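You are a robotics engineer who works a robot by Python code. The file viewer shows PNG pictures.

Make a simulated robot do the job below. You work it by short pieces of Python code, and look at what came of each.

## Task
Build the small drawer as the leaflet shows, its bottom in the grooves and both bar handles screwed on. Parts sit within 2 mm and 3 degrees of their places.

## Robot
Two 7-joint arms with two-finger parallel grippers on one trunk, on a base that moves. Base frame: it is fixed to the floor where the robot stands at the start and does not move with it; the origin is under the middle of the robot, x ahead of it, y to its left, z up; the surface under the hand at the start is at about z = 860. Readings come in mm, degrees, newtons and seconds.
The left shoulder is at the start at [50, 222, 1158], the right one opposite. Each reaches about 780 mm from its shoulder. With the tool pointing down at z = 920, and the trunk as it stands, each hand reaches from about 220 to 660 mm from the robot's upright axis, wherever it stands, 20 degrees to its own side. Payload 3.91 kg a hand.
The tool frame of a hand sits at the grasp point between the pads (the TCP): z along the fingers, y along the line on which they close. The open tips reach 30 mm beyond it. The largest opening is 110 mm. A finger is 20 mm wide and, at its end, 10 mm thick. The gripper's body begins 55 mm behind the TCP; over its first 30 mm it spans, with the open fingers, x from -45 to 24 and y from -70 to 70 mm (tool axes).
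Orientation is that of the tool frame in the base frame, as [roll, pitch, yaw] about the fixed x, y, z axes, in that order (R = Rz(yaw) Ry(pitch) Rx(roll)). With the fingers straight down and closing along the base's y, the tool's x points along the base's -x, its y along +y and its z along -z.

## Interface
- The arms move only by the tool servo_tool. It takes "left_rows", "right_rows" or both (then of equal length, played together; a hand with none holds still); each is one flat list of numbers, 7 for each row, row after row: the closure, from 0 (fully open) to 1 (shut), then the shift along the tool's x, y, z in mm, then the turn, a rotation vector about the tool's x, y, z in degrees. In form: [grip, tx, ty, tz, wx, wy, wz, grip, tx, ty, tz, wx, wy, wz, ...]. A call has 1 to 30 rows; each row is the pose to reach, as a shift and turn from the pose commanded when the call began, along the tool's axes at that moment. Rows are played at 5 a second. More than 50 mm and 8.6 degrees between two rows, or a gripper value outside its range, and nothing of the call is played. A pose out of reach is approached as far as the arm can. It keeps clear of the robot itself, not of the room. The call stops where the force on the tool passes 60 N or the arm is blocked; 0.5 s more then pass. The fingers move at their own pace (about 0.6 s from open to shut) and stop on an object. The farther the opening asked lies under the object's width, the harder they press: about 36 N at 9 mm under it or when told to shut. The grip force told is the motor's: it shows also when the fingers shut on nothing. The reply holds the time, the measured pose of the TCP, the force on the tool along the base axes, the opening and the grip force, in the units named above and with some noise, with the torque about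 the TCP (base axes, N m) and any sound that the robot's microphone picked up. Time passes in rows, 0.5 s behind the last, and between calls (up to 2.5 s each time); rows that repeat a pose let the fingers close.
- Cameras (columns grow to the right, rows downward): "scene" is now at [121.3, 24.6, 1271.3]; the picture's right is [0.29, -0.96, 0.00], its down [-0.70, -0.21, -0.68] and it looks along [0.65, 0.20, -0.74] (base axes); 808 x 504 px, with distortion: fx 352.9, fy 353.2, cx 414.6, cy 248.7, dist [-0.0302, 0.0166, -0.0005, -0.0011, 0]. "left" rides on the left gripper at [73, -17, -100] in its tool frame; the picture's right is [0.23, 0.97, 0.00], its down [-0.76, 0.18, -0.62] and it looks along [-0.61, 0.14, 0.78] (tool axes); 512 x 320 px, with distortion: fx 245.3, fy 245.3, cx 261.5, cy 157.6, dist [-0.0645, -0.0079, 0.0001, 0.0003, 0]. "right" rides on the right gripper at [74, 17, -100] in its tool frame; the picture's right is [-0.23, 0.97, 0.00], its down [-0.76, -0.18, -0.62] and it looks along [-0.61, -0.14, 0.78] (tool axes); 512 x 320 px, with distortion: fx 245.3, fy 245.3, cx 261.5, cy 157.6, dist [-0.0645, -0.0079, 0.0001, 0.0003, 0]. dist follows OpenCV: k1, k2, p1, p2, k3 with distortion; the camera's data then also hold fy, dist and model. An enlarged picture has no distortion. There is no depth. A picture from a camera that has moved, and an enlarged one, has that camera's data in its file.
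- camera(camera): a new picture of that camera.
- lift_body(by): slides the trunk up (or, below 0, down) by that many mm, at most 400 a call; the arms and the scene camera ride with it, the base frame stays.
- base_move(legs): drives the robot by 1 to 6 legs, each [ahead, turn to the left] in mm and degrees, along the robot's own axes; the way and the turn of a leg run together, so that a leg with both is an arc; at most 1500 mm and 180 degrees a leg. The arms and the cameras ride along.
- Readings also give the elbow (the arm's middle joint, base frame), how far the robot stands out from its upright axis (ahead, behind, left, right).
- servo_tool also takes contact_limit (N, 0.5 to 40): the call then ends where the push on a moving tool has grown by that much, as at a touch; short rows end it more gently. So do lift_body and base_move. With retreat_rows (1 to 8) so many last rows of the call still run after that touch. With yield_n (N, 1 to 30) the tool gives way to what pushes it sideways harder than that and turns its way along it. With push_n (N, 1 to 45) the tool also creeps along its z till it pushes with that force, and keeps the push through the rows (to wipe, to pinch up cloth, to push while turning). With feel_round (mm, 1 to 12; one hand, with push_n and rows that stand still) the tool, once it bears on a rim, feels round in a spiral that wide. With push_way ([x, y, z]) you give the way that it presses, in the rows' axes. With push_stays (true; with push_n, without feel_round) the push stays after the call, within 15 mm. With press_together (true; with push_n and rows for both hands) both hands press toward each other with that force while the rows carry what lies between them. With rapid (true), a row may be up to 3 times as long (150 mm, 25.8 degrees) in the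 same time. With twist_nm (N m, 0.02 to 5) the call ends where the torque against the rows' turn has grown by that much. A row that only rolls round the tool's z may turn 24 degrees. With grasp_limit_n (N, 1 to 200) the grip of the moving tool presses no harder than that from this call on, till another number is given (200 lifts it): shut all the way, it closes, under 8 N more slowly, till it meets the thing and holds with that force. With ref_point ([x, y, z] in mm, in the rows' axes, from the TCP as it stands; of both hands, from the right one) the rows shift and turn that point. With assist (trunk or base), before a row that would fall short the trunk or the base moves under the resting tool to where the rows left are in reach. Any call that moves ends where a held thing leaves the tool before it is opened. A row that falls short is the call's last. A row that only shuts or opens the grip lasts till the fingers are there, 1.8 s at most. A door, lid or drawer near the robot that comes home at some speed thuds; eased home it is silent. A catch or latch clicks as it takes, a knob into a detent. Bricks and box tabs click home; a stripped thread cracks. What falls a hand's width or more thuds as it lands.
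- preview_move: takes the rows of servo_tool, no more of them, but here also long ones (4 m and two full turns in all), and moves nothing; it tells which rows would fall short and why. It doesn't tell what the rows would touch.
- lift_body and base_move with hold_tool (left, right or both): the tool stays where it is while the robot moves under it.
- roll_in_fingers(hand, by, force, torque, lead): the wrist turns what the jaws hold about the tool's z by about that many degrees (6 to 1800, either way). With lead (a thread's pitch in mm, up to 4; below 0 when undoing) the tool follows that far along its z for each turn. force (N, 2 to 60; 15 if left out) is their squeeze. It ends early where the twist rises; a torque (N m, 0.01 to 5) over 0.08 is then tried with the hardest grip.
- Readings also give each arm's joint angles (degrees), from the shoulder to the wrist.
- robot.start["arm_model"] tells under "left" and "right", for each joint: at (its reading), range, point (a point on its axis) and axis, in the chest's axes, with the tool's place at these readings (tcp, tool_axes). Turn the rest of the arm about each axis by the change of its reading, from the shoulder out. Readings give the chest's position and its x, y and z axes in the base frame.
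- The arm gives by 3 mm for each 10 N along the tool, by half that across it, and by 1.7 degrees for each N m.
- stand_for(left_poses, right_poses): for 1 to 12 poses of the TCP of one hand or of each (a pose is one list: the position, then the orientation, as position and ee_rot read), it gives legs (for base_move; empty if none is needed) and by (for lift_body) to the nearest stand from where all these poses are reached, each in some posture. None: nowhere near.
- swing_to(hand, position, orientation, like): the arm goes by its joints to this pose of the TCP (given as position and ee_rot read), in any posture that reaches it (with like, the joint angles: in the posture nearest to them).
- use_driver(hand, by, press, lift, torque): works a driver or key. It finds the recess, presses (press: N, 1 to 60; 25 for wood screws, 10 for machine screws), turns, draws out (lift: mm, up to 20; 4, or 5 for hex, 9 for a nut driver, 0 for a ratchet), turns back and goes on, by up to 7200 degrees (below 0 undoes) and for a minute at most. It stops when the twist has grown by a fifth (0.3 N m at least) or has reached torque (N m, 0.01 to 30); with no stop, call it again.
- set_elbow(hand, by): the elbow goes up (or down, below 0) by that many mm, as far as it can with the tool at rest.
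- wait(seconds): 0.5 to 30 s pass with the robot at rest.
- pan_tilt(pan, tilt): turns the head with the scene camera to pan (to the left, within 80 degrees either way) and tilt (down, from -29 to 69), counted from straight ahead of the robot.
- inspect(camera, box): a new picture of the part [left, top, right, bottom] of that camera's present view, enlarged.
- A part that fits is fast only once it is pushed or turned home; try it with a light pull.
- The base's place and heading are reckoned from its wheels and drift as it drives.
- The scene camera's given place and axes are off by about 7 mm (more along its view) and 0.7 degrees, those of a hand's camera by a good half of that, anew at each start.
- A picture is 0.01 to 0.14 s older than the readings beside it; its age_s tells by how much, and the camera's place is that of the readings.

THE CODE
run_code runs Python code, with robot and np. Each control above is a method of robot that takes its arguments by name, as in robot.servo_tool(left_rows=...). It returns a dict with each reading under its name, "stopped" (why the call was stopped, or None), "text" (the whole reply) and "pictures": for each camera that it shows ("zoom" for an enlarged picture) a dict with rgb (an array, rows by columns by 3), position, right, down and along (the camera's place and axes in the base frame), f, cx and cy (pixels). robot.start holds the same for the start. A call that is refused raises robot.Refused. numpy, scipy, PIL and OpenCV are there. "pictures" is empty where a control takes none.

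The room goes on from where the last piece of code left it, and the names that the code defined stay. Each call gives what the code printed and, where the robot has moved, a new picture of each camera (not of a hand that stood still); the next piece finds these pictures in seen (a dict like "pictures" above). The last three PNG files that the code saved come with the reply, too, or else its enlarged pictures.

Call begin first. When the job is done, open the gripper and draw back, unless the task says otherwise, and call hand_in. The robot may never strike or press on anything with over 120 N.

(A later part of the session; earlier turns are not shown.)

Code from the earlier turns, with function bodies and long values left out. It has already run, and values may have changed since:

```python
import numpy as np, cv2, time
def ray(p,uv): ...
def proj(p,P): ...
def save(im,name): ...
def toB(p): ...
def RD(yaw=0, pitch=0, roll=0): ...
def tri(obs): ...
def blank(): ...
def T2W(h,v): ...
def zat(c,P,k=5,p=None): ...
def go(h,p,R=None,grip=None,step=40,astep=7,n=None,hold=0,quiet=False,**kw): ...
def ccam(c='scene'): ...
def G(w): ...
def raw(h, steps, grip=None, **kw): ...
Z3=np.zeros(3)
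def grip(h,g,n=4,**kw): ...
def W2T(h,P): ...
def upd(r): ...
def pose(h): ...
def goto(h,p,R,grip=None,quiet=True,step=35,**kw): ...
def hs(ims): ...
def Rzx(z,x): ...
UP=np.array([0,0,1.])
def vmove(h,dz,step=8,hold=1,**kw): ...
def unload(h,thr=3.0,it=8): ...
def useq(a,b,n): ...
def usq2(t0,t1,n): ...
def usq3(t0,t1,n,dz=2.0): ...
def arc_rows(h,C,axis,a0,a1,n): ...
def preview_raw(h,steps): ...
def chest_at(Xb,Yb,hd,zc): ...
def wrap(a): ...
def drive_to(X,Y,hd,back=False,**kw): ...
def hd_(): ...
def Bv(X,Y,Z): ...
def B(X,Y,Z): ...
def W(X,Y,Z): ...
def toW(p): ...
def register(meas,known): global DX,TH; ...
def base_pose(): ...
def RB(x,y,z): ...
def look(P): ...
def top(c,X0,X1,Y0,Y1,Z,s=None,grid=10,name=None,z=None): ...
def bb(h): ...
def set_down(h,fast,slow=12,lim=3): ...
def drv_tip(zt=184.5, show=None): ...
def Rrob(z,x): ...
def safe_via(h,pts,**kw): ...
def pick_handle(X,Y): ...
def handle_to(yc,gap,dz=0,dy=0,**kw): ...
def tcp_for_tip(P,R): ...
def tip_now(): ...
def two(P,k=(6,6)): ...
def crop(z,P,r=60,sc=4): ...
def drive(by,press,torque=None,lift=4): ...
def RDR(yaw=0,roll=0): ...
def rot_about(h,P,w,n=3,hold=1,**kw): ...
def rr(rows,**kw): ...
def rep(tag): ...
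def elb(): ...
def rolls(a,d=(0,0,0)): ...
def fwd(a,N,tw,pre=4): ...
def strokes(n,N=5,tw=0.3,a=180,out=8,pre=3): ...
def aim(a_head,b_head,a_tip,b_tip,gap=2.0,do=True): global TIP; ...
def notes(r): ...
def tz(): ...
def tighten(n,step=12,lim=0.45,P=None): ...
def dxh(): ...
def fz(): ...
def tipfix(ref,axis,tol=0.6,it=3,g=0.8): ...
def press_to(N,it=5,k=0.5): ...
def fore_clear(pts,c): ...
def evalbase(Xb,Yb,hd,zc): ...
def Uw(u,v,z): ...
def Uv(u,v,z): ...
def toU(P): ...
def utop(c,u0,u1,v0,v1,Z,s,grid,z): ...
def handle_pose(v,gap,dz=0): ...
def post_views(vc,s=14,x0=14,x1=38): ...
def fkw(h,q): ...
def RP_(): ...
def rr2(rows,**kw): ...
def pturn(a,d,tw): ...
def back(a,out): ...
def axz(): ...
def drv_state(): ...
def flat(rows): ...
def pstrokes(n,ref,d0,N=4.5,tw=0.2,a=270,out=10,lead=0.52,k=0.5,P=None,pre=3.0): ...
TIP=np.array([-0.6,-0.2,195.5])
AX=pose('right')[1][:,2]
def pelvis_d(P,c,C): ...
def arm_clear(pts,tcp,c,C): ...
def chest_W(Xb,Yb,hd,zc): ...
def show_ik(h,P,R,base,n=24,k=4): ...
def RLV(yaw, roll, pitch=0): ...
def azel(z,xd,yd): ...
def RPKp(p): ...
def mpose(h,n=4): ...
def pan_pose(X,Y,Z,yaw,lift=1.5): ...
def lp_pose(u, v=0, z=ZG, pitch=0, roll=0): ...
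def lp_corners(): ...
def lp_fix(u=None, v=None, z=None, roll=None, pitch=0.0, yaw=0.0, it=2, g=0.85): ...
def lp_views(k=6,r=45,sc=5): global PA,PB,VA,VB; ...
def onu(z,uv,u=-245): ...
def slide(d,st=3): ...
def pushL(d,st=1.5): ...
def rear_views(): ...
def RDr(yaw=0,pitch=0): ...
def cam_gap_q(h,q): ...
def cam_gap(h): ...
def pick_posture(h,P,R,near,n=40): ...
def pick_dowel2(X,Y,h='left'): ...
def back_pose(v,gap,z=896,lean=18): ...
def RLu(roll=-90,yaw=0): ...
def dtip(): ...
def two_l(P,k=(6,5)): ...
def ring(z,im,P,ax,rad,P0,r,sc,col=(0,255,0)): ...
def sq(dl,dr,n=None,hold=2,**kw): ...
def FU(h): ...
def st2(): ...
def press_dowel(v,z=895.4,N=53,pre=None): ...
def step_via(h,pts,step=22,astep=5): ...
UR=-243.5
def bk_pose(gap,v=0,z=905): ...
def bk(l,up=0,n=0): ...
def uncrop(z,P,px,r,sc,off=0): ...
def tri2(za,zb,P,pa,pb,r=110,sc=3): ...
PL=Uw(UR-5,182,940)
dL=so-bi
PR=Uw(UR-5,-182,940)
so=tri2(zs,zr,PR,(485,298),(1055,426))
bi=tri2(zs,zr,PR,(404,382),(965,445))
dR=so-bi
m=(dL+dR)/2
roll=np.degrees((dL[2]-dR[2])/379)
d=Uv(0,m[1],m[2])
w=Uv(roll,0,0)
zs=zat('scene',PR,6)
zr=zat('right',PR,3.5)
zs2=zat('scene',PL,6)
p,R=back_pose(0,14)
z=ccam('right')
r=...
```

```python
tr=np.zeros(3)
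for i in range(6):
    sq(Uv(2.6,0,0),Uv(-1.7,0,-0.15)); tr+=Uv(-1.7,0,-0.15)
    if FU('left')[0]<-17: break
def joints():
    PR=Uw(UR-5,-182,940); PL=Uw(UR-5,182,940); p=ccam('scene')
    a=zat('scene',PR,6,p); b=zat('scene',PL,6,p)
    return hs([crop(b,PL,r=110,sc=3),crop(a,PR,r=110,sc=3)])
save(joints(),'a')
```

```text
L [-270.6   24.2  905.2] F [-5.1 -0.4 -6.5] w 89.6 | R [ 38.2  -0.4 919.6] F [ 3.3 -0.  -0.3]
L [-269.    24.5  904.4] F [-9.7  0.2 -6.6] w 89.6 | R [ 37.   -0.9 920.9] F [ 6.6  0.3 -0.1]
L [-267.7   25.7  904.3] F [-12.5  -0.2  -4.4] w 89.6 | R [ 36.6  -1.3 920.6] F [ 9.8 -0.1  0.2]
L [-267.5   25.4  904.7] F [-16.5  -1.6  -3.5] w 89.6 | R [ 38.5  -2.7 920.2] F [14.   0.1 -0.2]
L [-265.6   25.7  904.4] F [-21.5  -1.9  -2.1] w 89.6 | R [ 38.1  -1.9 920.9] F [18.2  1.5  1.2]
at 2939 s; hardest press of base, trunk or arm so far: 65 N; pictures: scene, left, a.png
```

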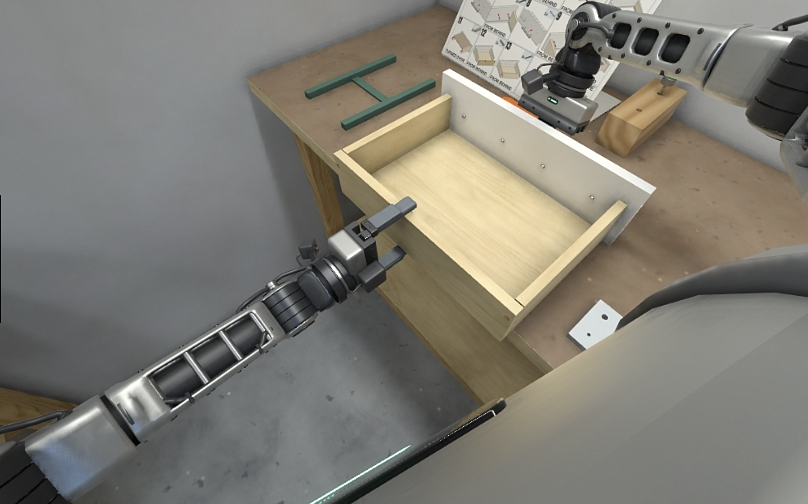

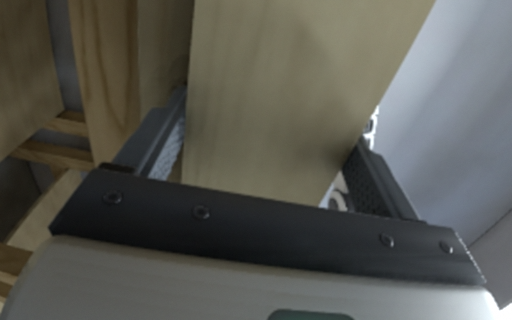

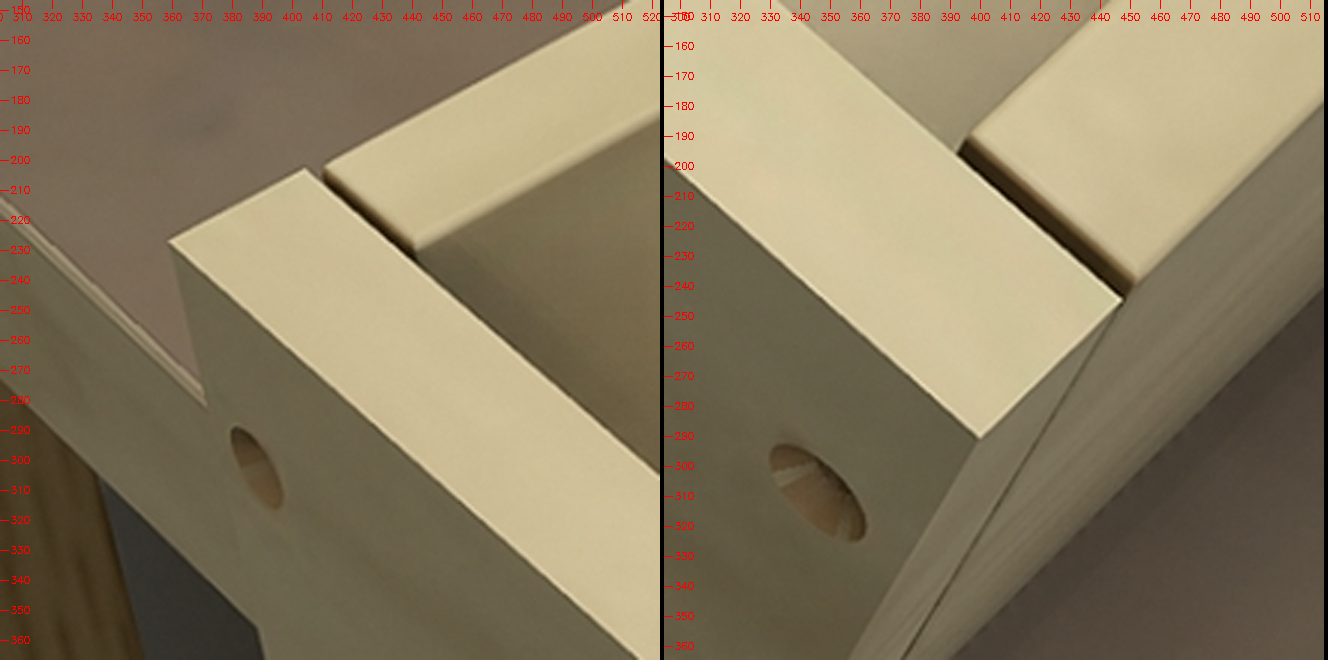

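```python
F=-FU('left')[0]
sq(Uv(-0.36*F,0,0),-tr*0.85,n=6)
unload('left',thr=4.5); grip('left',0,n=4); st2()
raw('left',[(Uv(-d,0,0),Z3) for d in (3,8,16,26,36,36)]); grip('left',1,n=5); st2()
p=toU(pose('left')[0]); goto('left',Uw(p[0],0,899),RLu(),step=8)
r=raw('left',[(Uv(0.8*(i+1),0,0),Z3) for i in range(25)],contact_limit=3); st2()
tr=np.zeros(3)
for i in range(8):
    F=-FU('left')[0]
    if F>48: break
    k=min(1.6,max(0.5,(51-F)/9)); sq(Uv(3.6*k,0,0),Uv(-3.3*k,0,-0.3*k),n=max(3,int(3*k))); tr+=Uv(-3.3*k,0,-0.3*k)
save(joints(),'a')
```

```text
L [-265.7   24.8  906.4] F [-1.8  0.7 -7.3] w 89.6 | R [ 38.5   0.9 920.3] F [ 3.3  0.8 -0.3]
L [-266.    25.5  909.1] F [ 0.1 -0.3  0.5] w 109.7 | R [ 38.2   0.7 920.5] F [2.8 0.8 0.9]
L [-301.1   25.3  901.4] F [0.5 0.6 0. ] w 0.0 | R [ 38.2   0.7 920.5] F [ 3.3 -0.7 -0.2]
   ! stopped in row 14 (left hand): the force on the tool changed by as much as was asked; the commanded pose now lies on the row's line, as far along as the tool got
L [-291.2   -0.1  899.4] F [-1.4 -1.2  0. ] w 0.0 | R [ 38.2   0.8 920.6] F [ 0.7 -0.   0.2]
L [-290.8   -0.1  898.7] F [-12.5  -1.2   2.8] w 0.0 | R [ 37.9  -0.9 923.2] F [ 9.2 -0.6 -1.1]
L [-291.    -0.6  898.9] F [-26.3  -4.    5.1] w 0.0 | R [ 37.9  -2.3 924.7] F [20.8 -0.3  0.1]
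L [-289.4    0.3  898.2] F [-35.8  -4.3   7.3] w 0.0 | R [ 37.3  -3.6 925.6] F [30.3 -1.  -0.2]
L [-289.     0.8  898. ] F [-50.1  -4.1  10.8] w 0.0 | R [ 36.7  -5.  925.3] F [40.6 -0.   1.4]
at 2959 s; hardest press of base, trunk or arm so far: 65 N; pictures: scene, right, left, a.png
```

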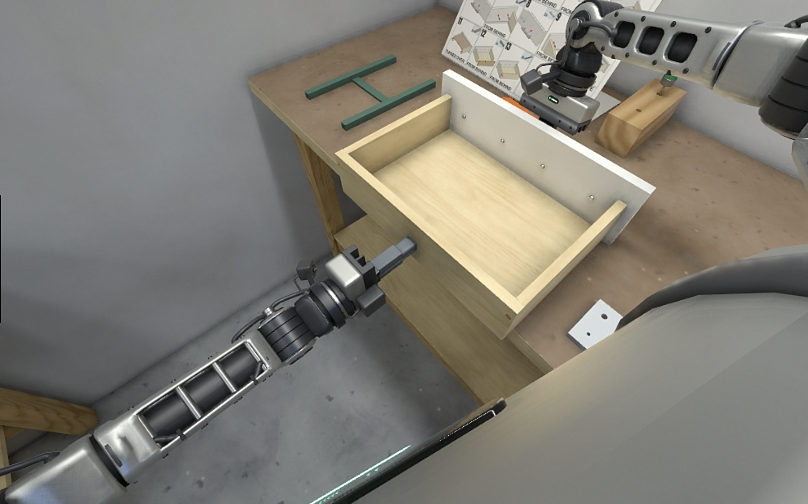

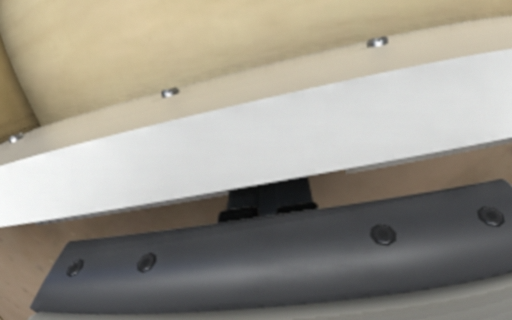

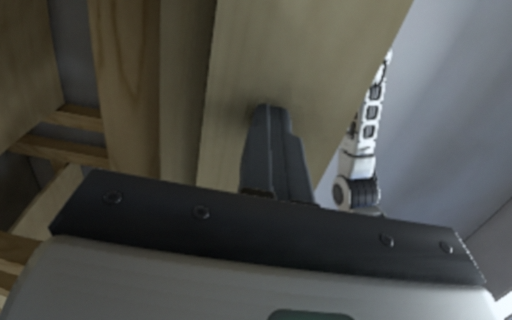

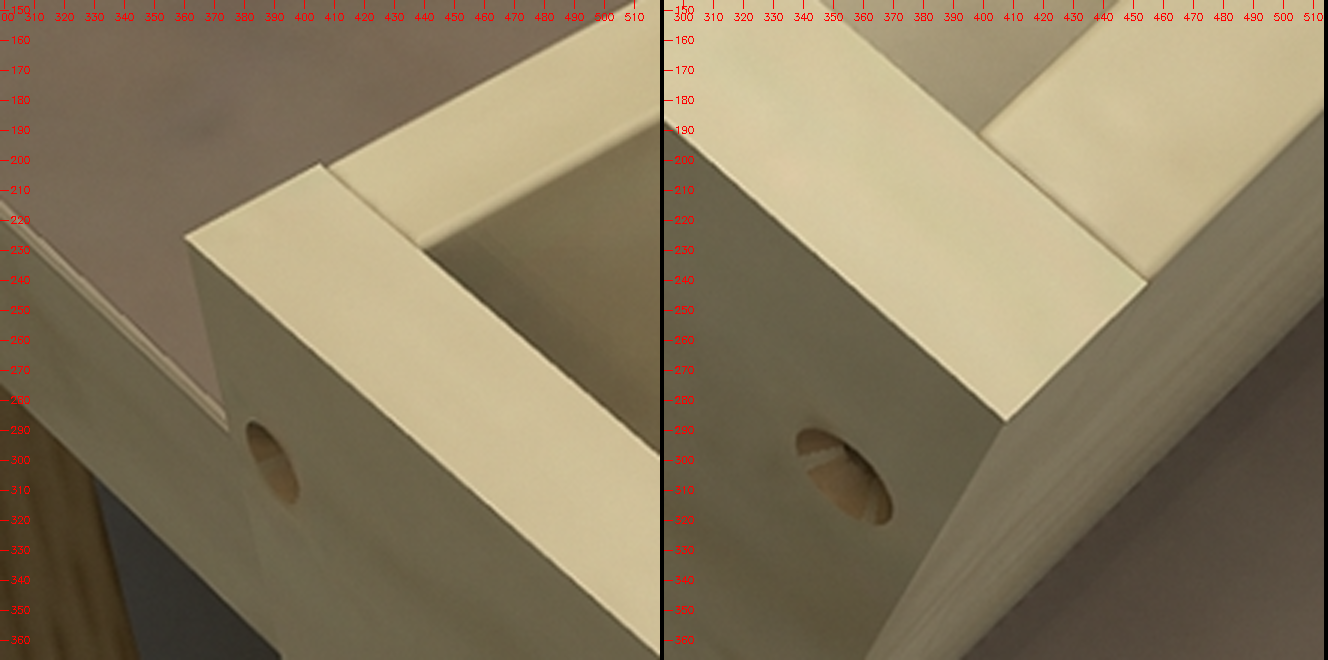

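```python
F=-FU('left')[0]
sq(Uv(-0.38*F,0,0),-tr*0.97,n=10)
sq(Uv(-30,0,0),Uv(12,0,0),n=6)
def to_travel(Yh):
    p,R=pose('right')
    ok=safe_via('right',[(p+UP*50,R),(p+UP*130+B(10,0,0),R),(W(520,Yh,1100),RD(15,-8)),(RB(400,-230,1110),RDr(-45))]); print(cam_gap('right'))
    X,Y,h=base_pose()
    return ok and step_via('left',[(W(200,Y+320,935),RLu()),(W(130+X-10,Y+340,980),Rzx(B(0.7,0,-0.7),B(0,1,0))),(W(90+X-10,Y+380,1020),RD(-50,0)),(RB(400,150,1060),RDr(-90))],step=30,astep=7)
print(to_travel(18))
drive_to(10,-490,5,back=True)
look(W(420,-380,880)); im=top('scene',320,480,-490,-200,871,s=3,grid=10); save(im,'a')
```

```text
L [-289.5    0.7  899.1] F [-3.1  2.2  1. ] w 0.0 | R [ 39.1   0.3 921.8] F [ 3.6 -0.3 -0.4]
L [-316.7    0.1  899.1] F [-0.1 -0.5 -0.5] w 0.0 | R [ 48.7   1.4 922.4] F [0.  0.1 0.7]
117.7431414042706
[198.   1. 935.] [ 31  30 -79  98  11  14 -65] cam 117 elbow [-265.  -52. 1015.] w 0.0 F [ 0.  -0.1  0.2]
[154.  21. 982.] [  88   30 -115  119   51  -27  -57] cam 117 elbow [-241.   72. 1226.] w 0.0 F [ 0.7 -0.4  0.4]
[ 117.   62. 1020.] [ 103   14 -111  101  100  -70  -44] cam 113 elbow [-157.   72. 1302.] w 0.0 F [ 0.1 -0.2  0.8]
[ -21.  102. 1060.] [ 113   40 -116  114  102  -74  -22] cam 107 elbow [-292.   41. 1326.] w 0.0 F [-0.3  0.  -0.3]
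True
base [   9.1 -485.9    6.4] [457.0, 293.0, 467.0, 524.0] 1241.5
at 2982 s; hardest press of base, trunk or arm so far: 65 N; pictures: scene, right, left, a.png
```

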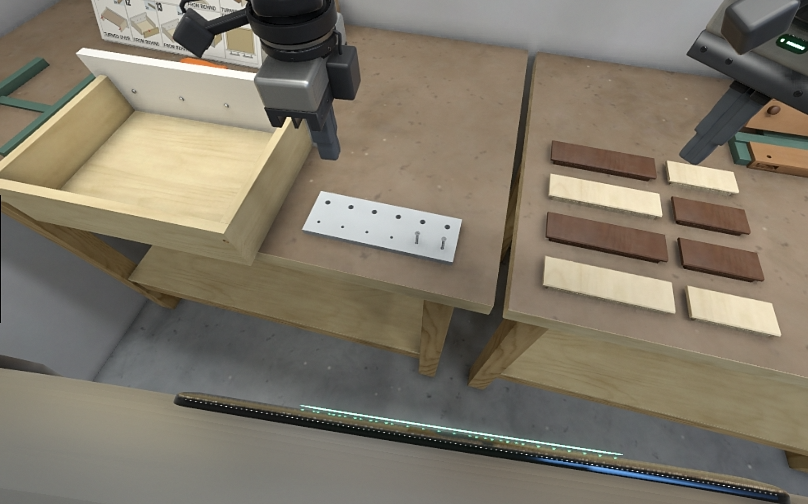

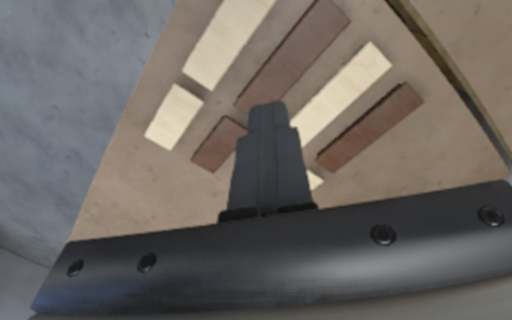

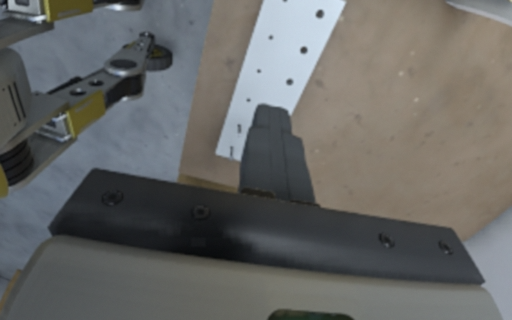

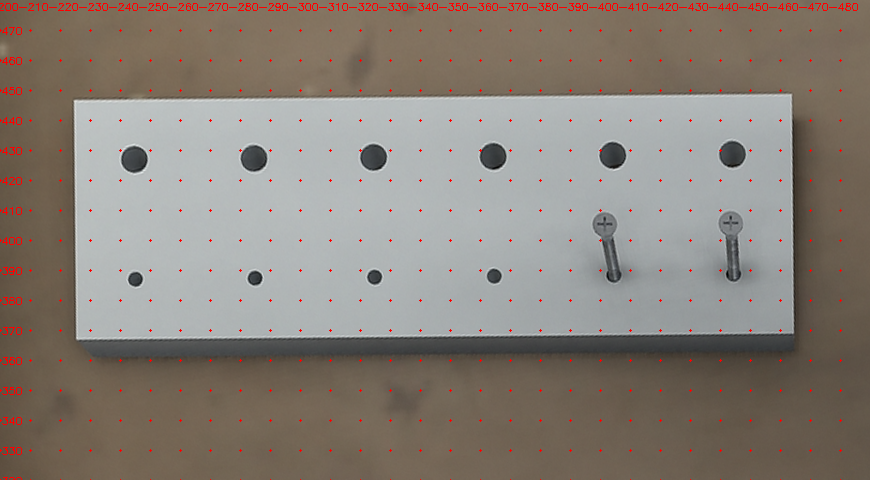

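```python
R=RD(-90,0); grip('left',G(26),n=3)
ok=step_via('left',[(W(388.6,-404.5,1000),R)],step=30,astep=7)
goto('left',W(388.6,-404.5,950),R,step=15); bb('left')
P=W(388.6,-404.5,886)
zs=zat('scene',P,6); zl=zat('left',P,3.5)
save(hs([crop(zs,P,r=110,sc=3),crop(zl,P,r=110,sc=3)]),'a')
```

```text
[ 388. -403.  999.] [ 103   20 -115  105   97  -68  -14] cam 111 elbow [ 304. -151. 1296.] w 25.9 F [ 0.5  0.4 -0.3]
t=2987.6 left p=[ 389.  -405.1  949.8] z=[ 0. -0. -1.] x=[-0.  1. -0.] F=[ 0.8  0.2 -0.5] T=[-0.   -0.01 -0.02] w=25.9 g=0.0 q=[  98   17 -118  103   92  -63  -13]
at 2988 s; hardest press of base, trunk or arm so far: 65 N; pictures: scene, left, a.png
```

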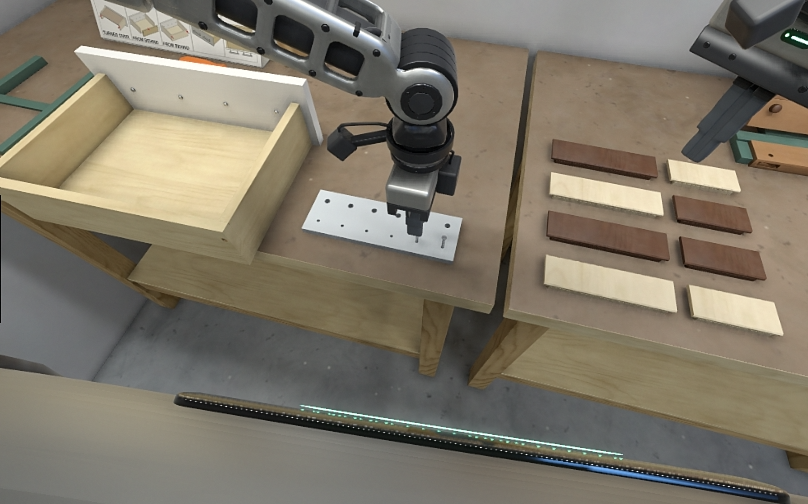

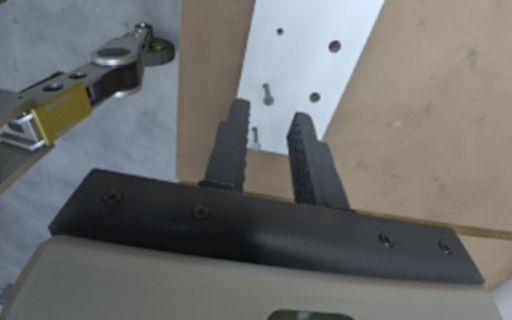

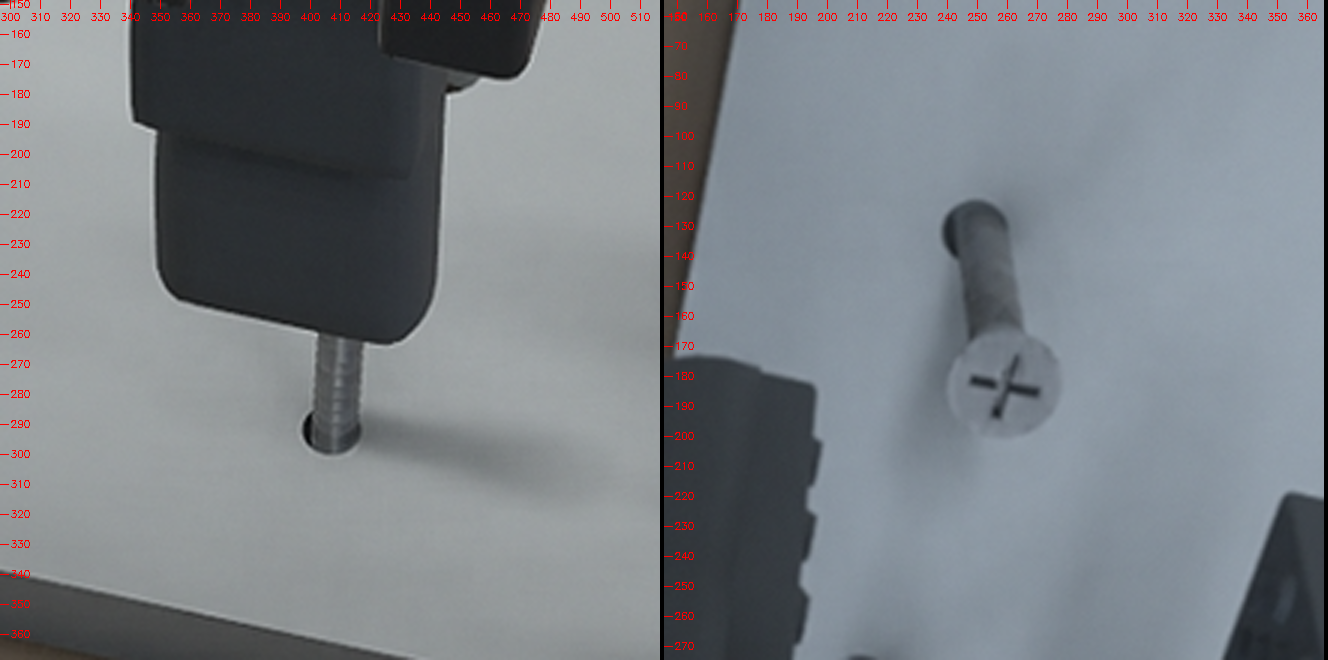

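```python
zl0=zl; h0=uncrop(zl,P,(1004,384),110,3,664); f0=uncrop(zl,P,(976,229),110,3,664)
vmove('left',28,step=10)
zs=zat('scene',P,6); zl=zat('left',P,4)
save(hs([crop(zs,P,r=110,sc=3),crop(zl,P,r=110,sc=3)]),'a')
```

```text
at 2989 s; hardest press of base, trunk or arm so far: 65 N; pictures: scene, left, a.png
```

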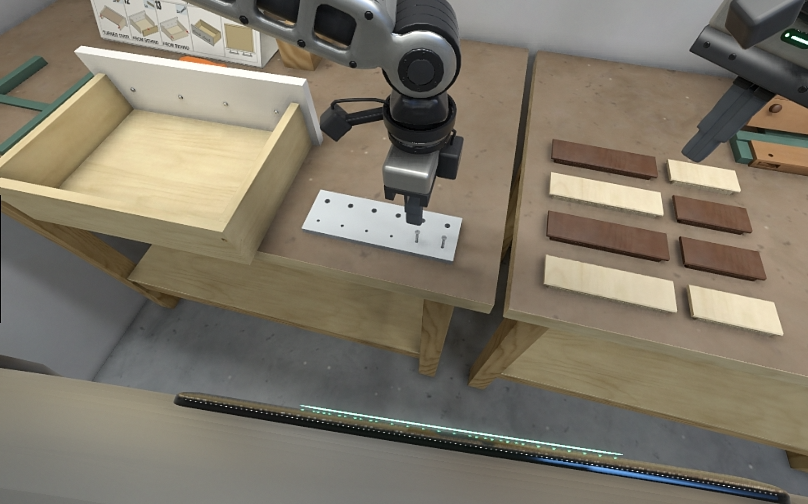

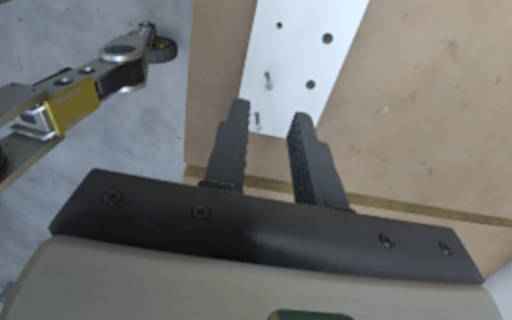

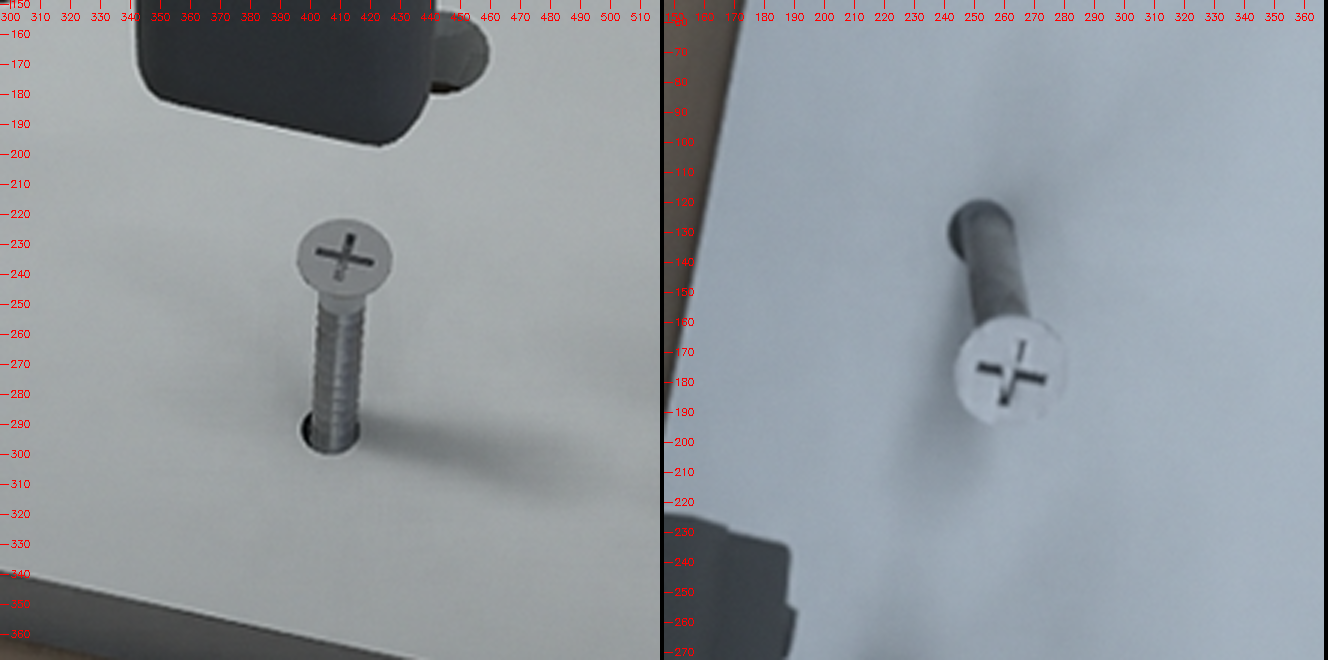

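```python
Hh=tri([(zs,uncrop(zs,P,(345,258),110,3)),(zl,uncrop(zl,P,(1011,372),110,3,664)),(zl0,h0)])
Ff=tri([(zs,uncrop(zs,P,(331,431),110,3)),(zl,uncrop(zl,P,(981,230),110,3,664)),(zl0,f0)])
print('head',toW(Hh).round(1),'foot',toW(Ff).round(1))
print('head dia',95/3/zs['f']*np.linalg.norm(Hh-zs['position']),'shank',47/3/zs['f']*np.linalg.norm(Hh-zs['position']))
print(TIP,AX); blank()
```

```text
head [ 389.5 -404.5  894.4] foot [ 387.6 -404.   870.5]
head dia 7.710885173707265 shank 3.8148589806762256
[ -0.6  -0.2 195.5] [0.98 0.22 0.  ]
at 2989 s; hardest press of base, trunk or arm so far: 65 N; pictures: none, as the robot has not moved
```

```python
def pick_ws(X,Y,zh=894.4,dep=6.0):
    R=RD(-90,0); grip('left',G(20),n=2)
    goto('left',W(X,Y,zh+45),R,step=10)
    goto('left',W(X,Y,zh+30-dep),R,step=5); p=mpose('left',2); d=W(X,Y,zh+30-dep)-p; print('off',toB(d))
    if np.linalg.norm(d)>0.8: raw('left',[(d*0.8,Z3)]*3)
    grip('left',1,n=7); bb('left')
    raw('left',[([0,0,1.5*(i+1)],Z3) for i in range(10)]+[([0,0,15+10*(i+1)],Z3) for i in range(5)]+[([0,0,65],Z3)]); bb('left')
def see_ws():
    P=T2W('left',[0,0,42]); zs=zat('scene',P,6); zl=zat('left',P,4)
    return P,zs,zl,hs([crop(zs,P,r=110,sc=3),crop(zl,P,r=110,sc=3)])
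pick_ws(388.2,-404.4)
P,zs,zl,im=see_ws(); save(im,'a')
```

```text
off [-0.62 -0.04 -0.03]
t=2995.5 left p=[ 388.8 -404.4  918.4] z=[-0. -0. -1.] x=[ 0.  1. -0.] F=[-0.1 -0.1 -0.7] T=[-0.01 -0.03  0.01] w=6.3 g=35.9 q=[  94   16 -121  100   89  -60  -13]
t=2998.9 left p=[ 388.3 -403.1  984.5] z=[-0. -0. -1.] x=[ 0.01  1.   -0.  ] F=[ 0.3 -0.1  0.1] T=[ 0.    0.   -0.02] w=6.3 g=35.6 q=[ 101   19 -116  105   96  -66  -15]
at 2999 s; hardest press of base, trunk or arm so far: 65 N; pictures: scene, left, a.png
```

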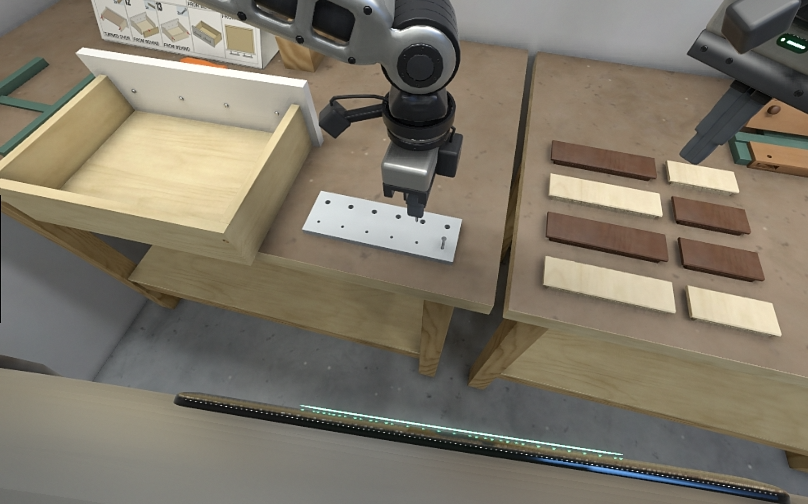

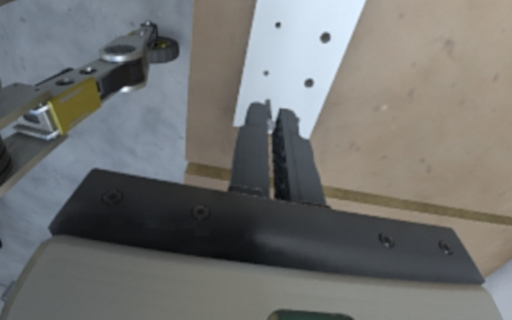

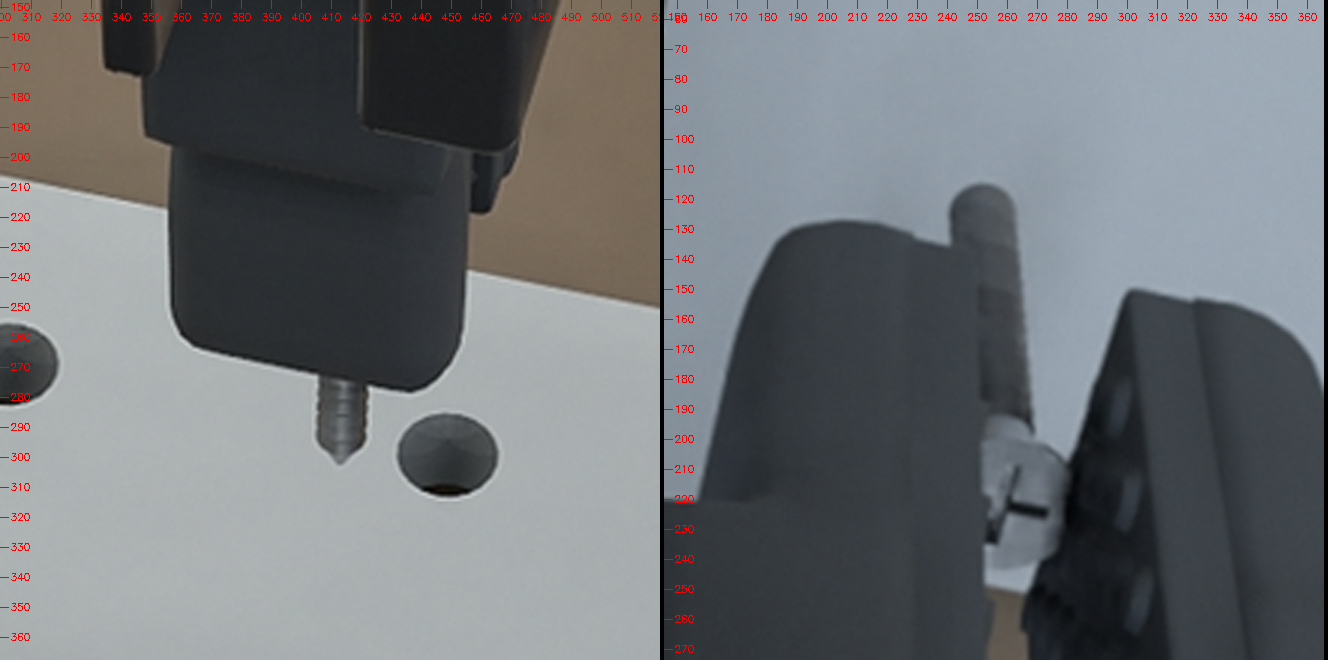

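```python
T=tri([(zs,uncrop(zs,P,(340,464),110,3)),(zl,uncrop(zl,P,(981,198),110,3,664))]); print('point in tool',W2T('left',T).round(1))
def on_zt(z,uv,zz,h='left'):
    p,R=pose(h); v=ray(z,uv)[0]; t=((p+R[:,2]*zz-z['position'])@R[:,2])/(v@R[:,2]); return W2T(h,z['position']+t*v).round(2)
print('head',on_zt(zl,uncrop(zl,P,(1008,505),110,3,664),23.5),'shank end',[on_zt(zl,uncrop(zl,P,(983,215),110,3,664),zz) for zz in (50,52,54)])
safe_via('left',[(pose('left')[0]+UP*50,pose('left')[1]),(RB(400,150,1065),RDr(-90))])
r=upd(robot.base_move(legs=[[0,float(77-hd_())]])); notes(r); print(np.round(base_pose(),1))
look(Uw(-200,-120,900))
im=top('scene',260,600,-230,250,950,s=2,grid=10); save(im,'a')
```

```text
point in tool [-0.7 -0.2 59.1]
head [ 0.25  0.3  23.5 ] shank end [array([ 2.71, -1.3 , 50.  ]), array([ 1.79, -1.03, 52.  ]), array([ 0.86, -0.77, 54.  ])]
[   6.  -490.    76.5]
at 3006 s; hardest press of base, trunk or arm so far: 65 N; pictures: scene, right, left, a.png
```

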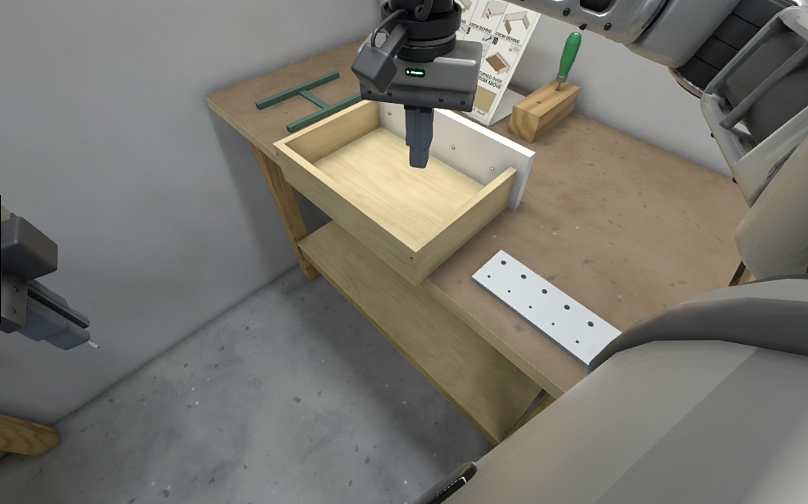

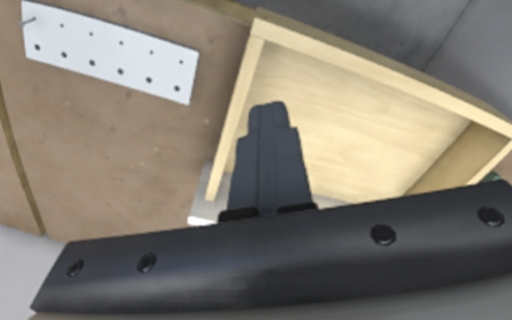

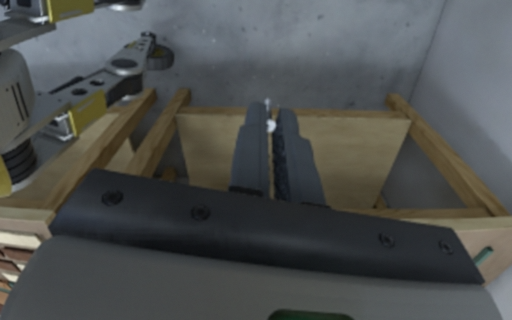

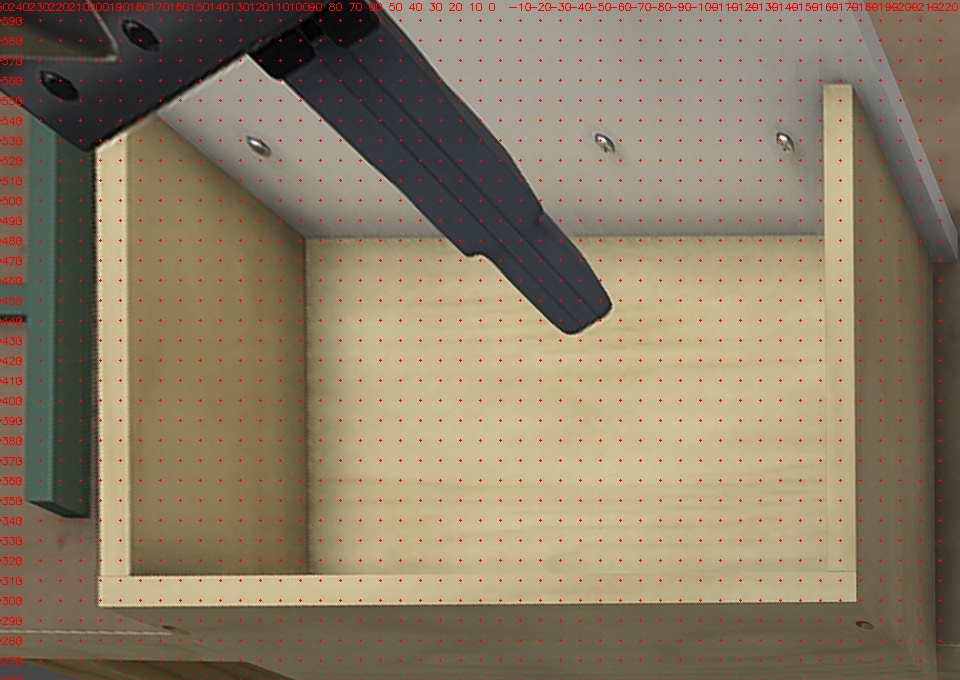

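```python
U0=np.array([556.8,12.9]); UY=0.4; UB=-258.5; ZS=927.8
def backing(v,z=922):
    grip('right',1,n=2); p,R=back_pose(v,14,z=z); Yh=toW(p)[1]
    ok=safe_via('right',[(W(520,Yh,1100),RD(15,-8)),(p+UP*110+B(12,0,0),R),(p+UP*50,R)])
    r=go('right',p,R,step=10,contact_limit=5) if False else go('right',p,R,step=12,quiet=True)
    r=raw('right',[(Uv(-0.8*k,0,0),Z3) for k in range(1,26)],contact_limit=2); st2()
def left_level():
    X,Y,h=base_pose()
    return step_via('left',[(W(X+80,Y+380,1020),RD(-50,0)),(W(X+120,Y+340,990),Rzx(B(0.7,0,-0.7),B(0,1,0))),(W(180,Y+320,945),RLu())],step=30,astep=7)
backing(-182); ok=left_level()
DT=np.array([-0.3,-0.3,58.5]); R=RLu()
goto('left',Uw(UB-10,-182,ZS)-R@DT,R,step=12); bb('left')
P=dtip()+Uv(3,0,0); zs,zl=two_l(P)
save(hs([crop(zs,P,r=80,sc=4),crop(zl,P,r=80,sc=4)]),'a'); print(proj(zs,dtip()),proj(zl,dtip()))
```

```text
! stopped in row 20 (right hand): the force on the tool changed by as much as was asked; the commanded pose now lies on the row's line, as far along as the tool got
L [-603.9  -73.5 1064.7] F [ 0.4 -0.1 -0.8] w 6.3 | R [  38.2 -182.3  949.1] F [ 0.3 -1.3  0.6]
[  84. -110. 1020.] [ 102   16 -109  102   98  -72  -43] cam 112 elbow [-190.  -95. 1300.] w 6.3 F [ 0.1 -0.3  0.3]
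[ 126. -149.  992.] [  88   32 -113  120   54  -28  -60] cam 117 elbow [-273. -101. 1227.] w 6.3 F [-0.4  0.4  0.8]
[ 181. -170.  943.] [ 33  29 -80  98  11  13 -64] cam 117 elbow [-284. -212. 1016.] w 6.3 F [-0.1  0.3  0.2]
t=3026.3 left p=[ 231.3 -172.1  928.2] z=[1.   0.01 0.  ] x=[-0.01  1.   -0.  ] F=[-0.7 -0.5 -1.1] T=[0.01 0.02 0.  ] w=6.3 g=36.2 q=[ 33  19 -80  88  10  13 -64]
[397.35 264.51] [261.64 174.31]
at 3026 s; hardest press of base, trunk or arm so far: 65 N; pictures: scene, right, left, a.png
```

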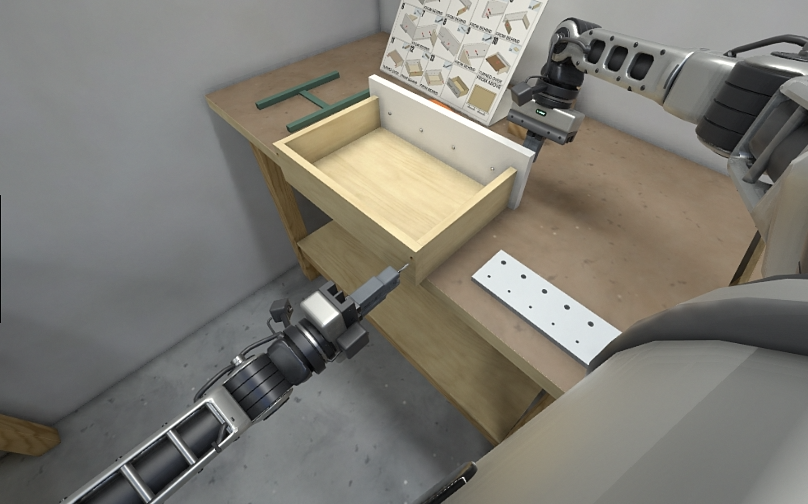

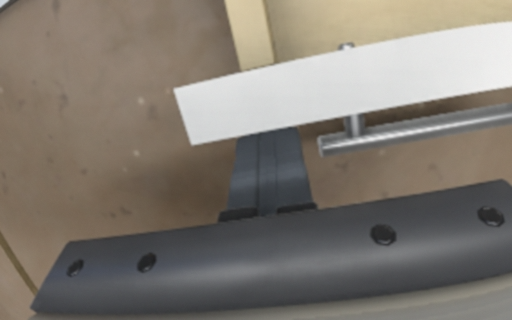

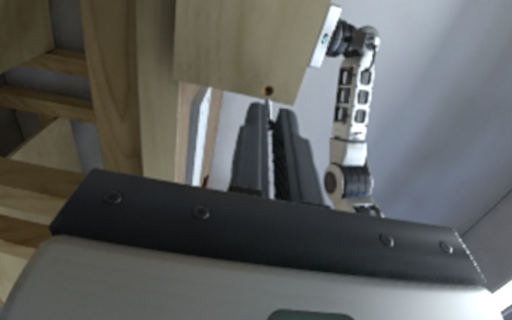

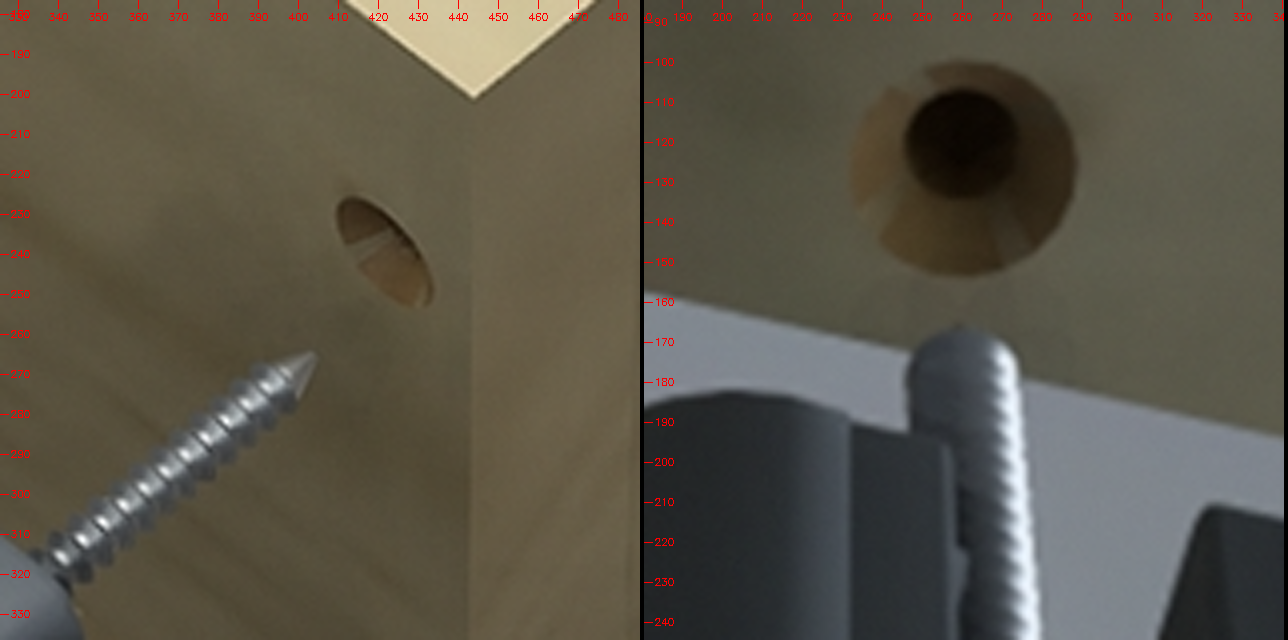

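```python
H=tri2(zs,zl,P,(385,252),(963,169),80,4); T=tri2(zs,zl,P,(317,354),(962,345),80,4); dd=H-T; print(H.round(1),T.round(1),dd.round(2))
d=Uv(dd[0]-2,dd[1],dd[2]); raw('left',[(d*min(i+1,4)/4,Z3) for i in range(6)]); bb('left')
P=dtip(); zs,zl=two_l(P)
save(hs([crop(zs,P,r=60,sc=4),crop(zl,P,r=60,sc=4)]),'a')
```

```text
[-257.9 -180.9  927.2] [-266.7 -183.7  927.8] [ 8.78  2.8  -0.54]
t=3027.5 left p=[ 238.3 -169.1  928.9] z=[1.   0.01 0.  ] x=[-0.01  1.   -0.  ] F=[ 0.2 -0.1 -0.3] T=[ 0.01  0.03 -0.01] w=6.3 g=35.9 q=[ 34  17 -80  86  10  13 -64]
at 3028 s; hardest press of base, trunk or arm so far: 65 N; pictures: scene, left, a.png
```

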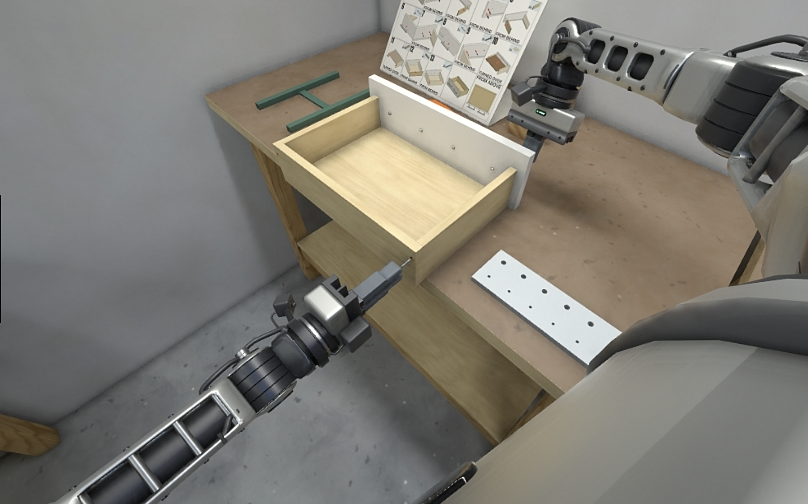

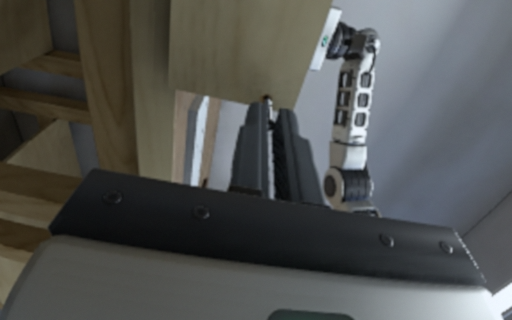

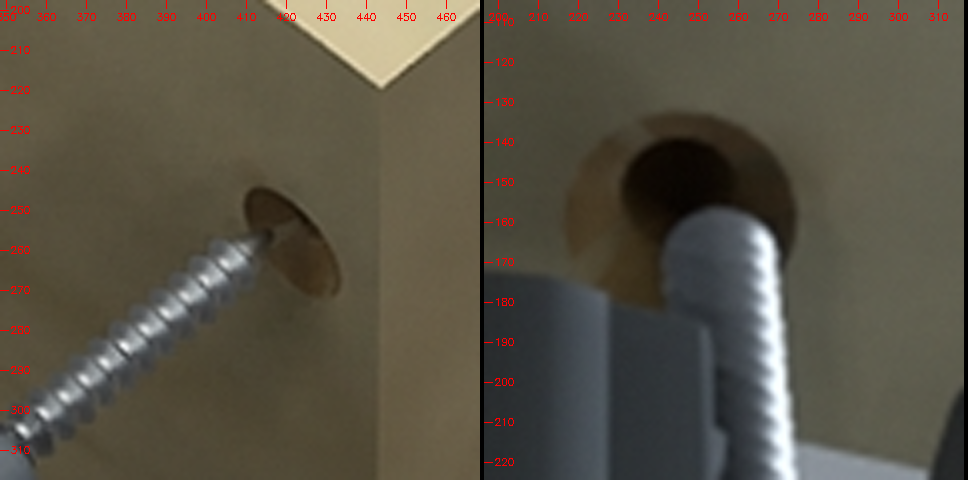

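```python
H=tri2(zs,zl,P,(292,242),(680,217),60,4); T=tri2(zs,zl,P,(275,230),(720,224),60,4); dd=H-T; print(dd.round(2))
d=Uv(0,dd[1],dd[2]); raw('left',[(d,Z3)]*3); st2()
r=raw('left',[(Uv(0.8*(i+1),0,0),Z3) for i in range(29)],contact_limit=4); st2(); print('point u',toU(dtip()).round(1))
P=Uw(UB-5,-181,ZS); zs,zl=two_l(P)
save(hs([crop(zs,P,r=60,sc=4),crop(zl,P,r=80,sc=3)]),'a')
```

```text
[ 0.88 -0.56 -1.4 ]
L [-318.7 -179.7  926.8] F [-0.2  0.3 -0.2] w 6.3 | R [  38.2 -182.3  949.1] F [ 0.2 -0.  -0.5]
   ! stopped in row 11 (left hand): the force on the tool changed by as much as was asked; the commanded pose now lies on the row's line, as far along as the tool got
L [-313.4 -180.6  927.3] F [ 0.1 -0.1 -0.3] w 6.3 | R [  38.3 -182.3  949.1] F [0.1 0.1 0. ]
point u [-254.9 -180.8  927.2]
at 3031 s; hardest press of base, trunk or arm so far: 65 N; pictures: scene, left, a.png
```

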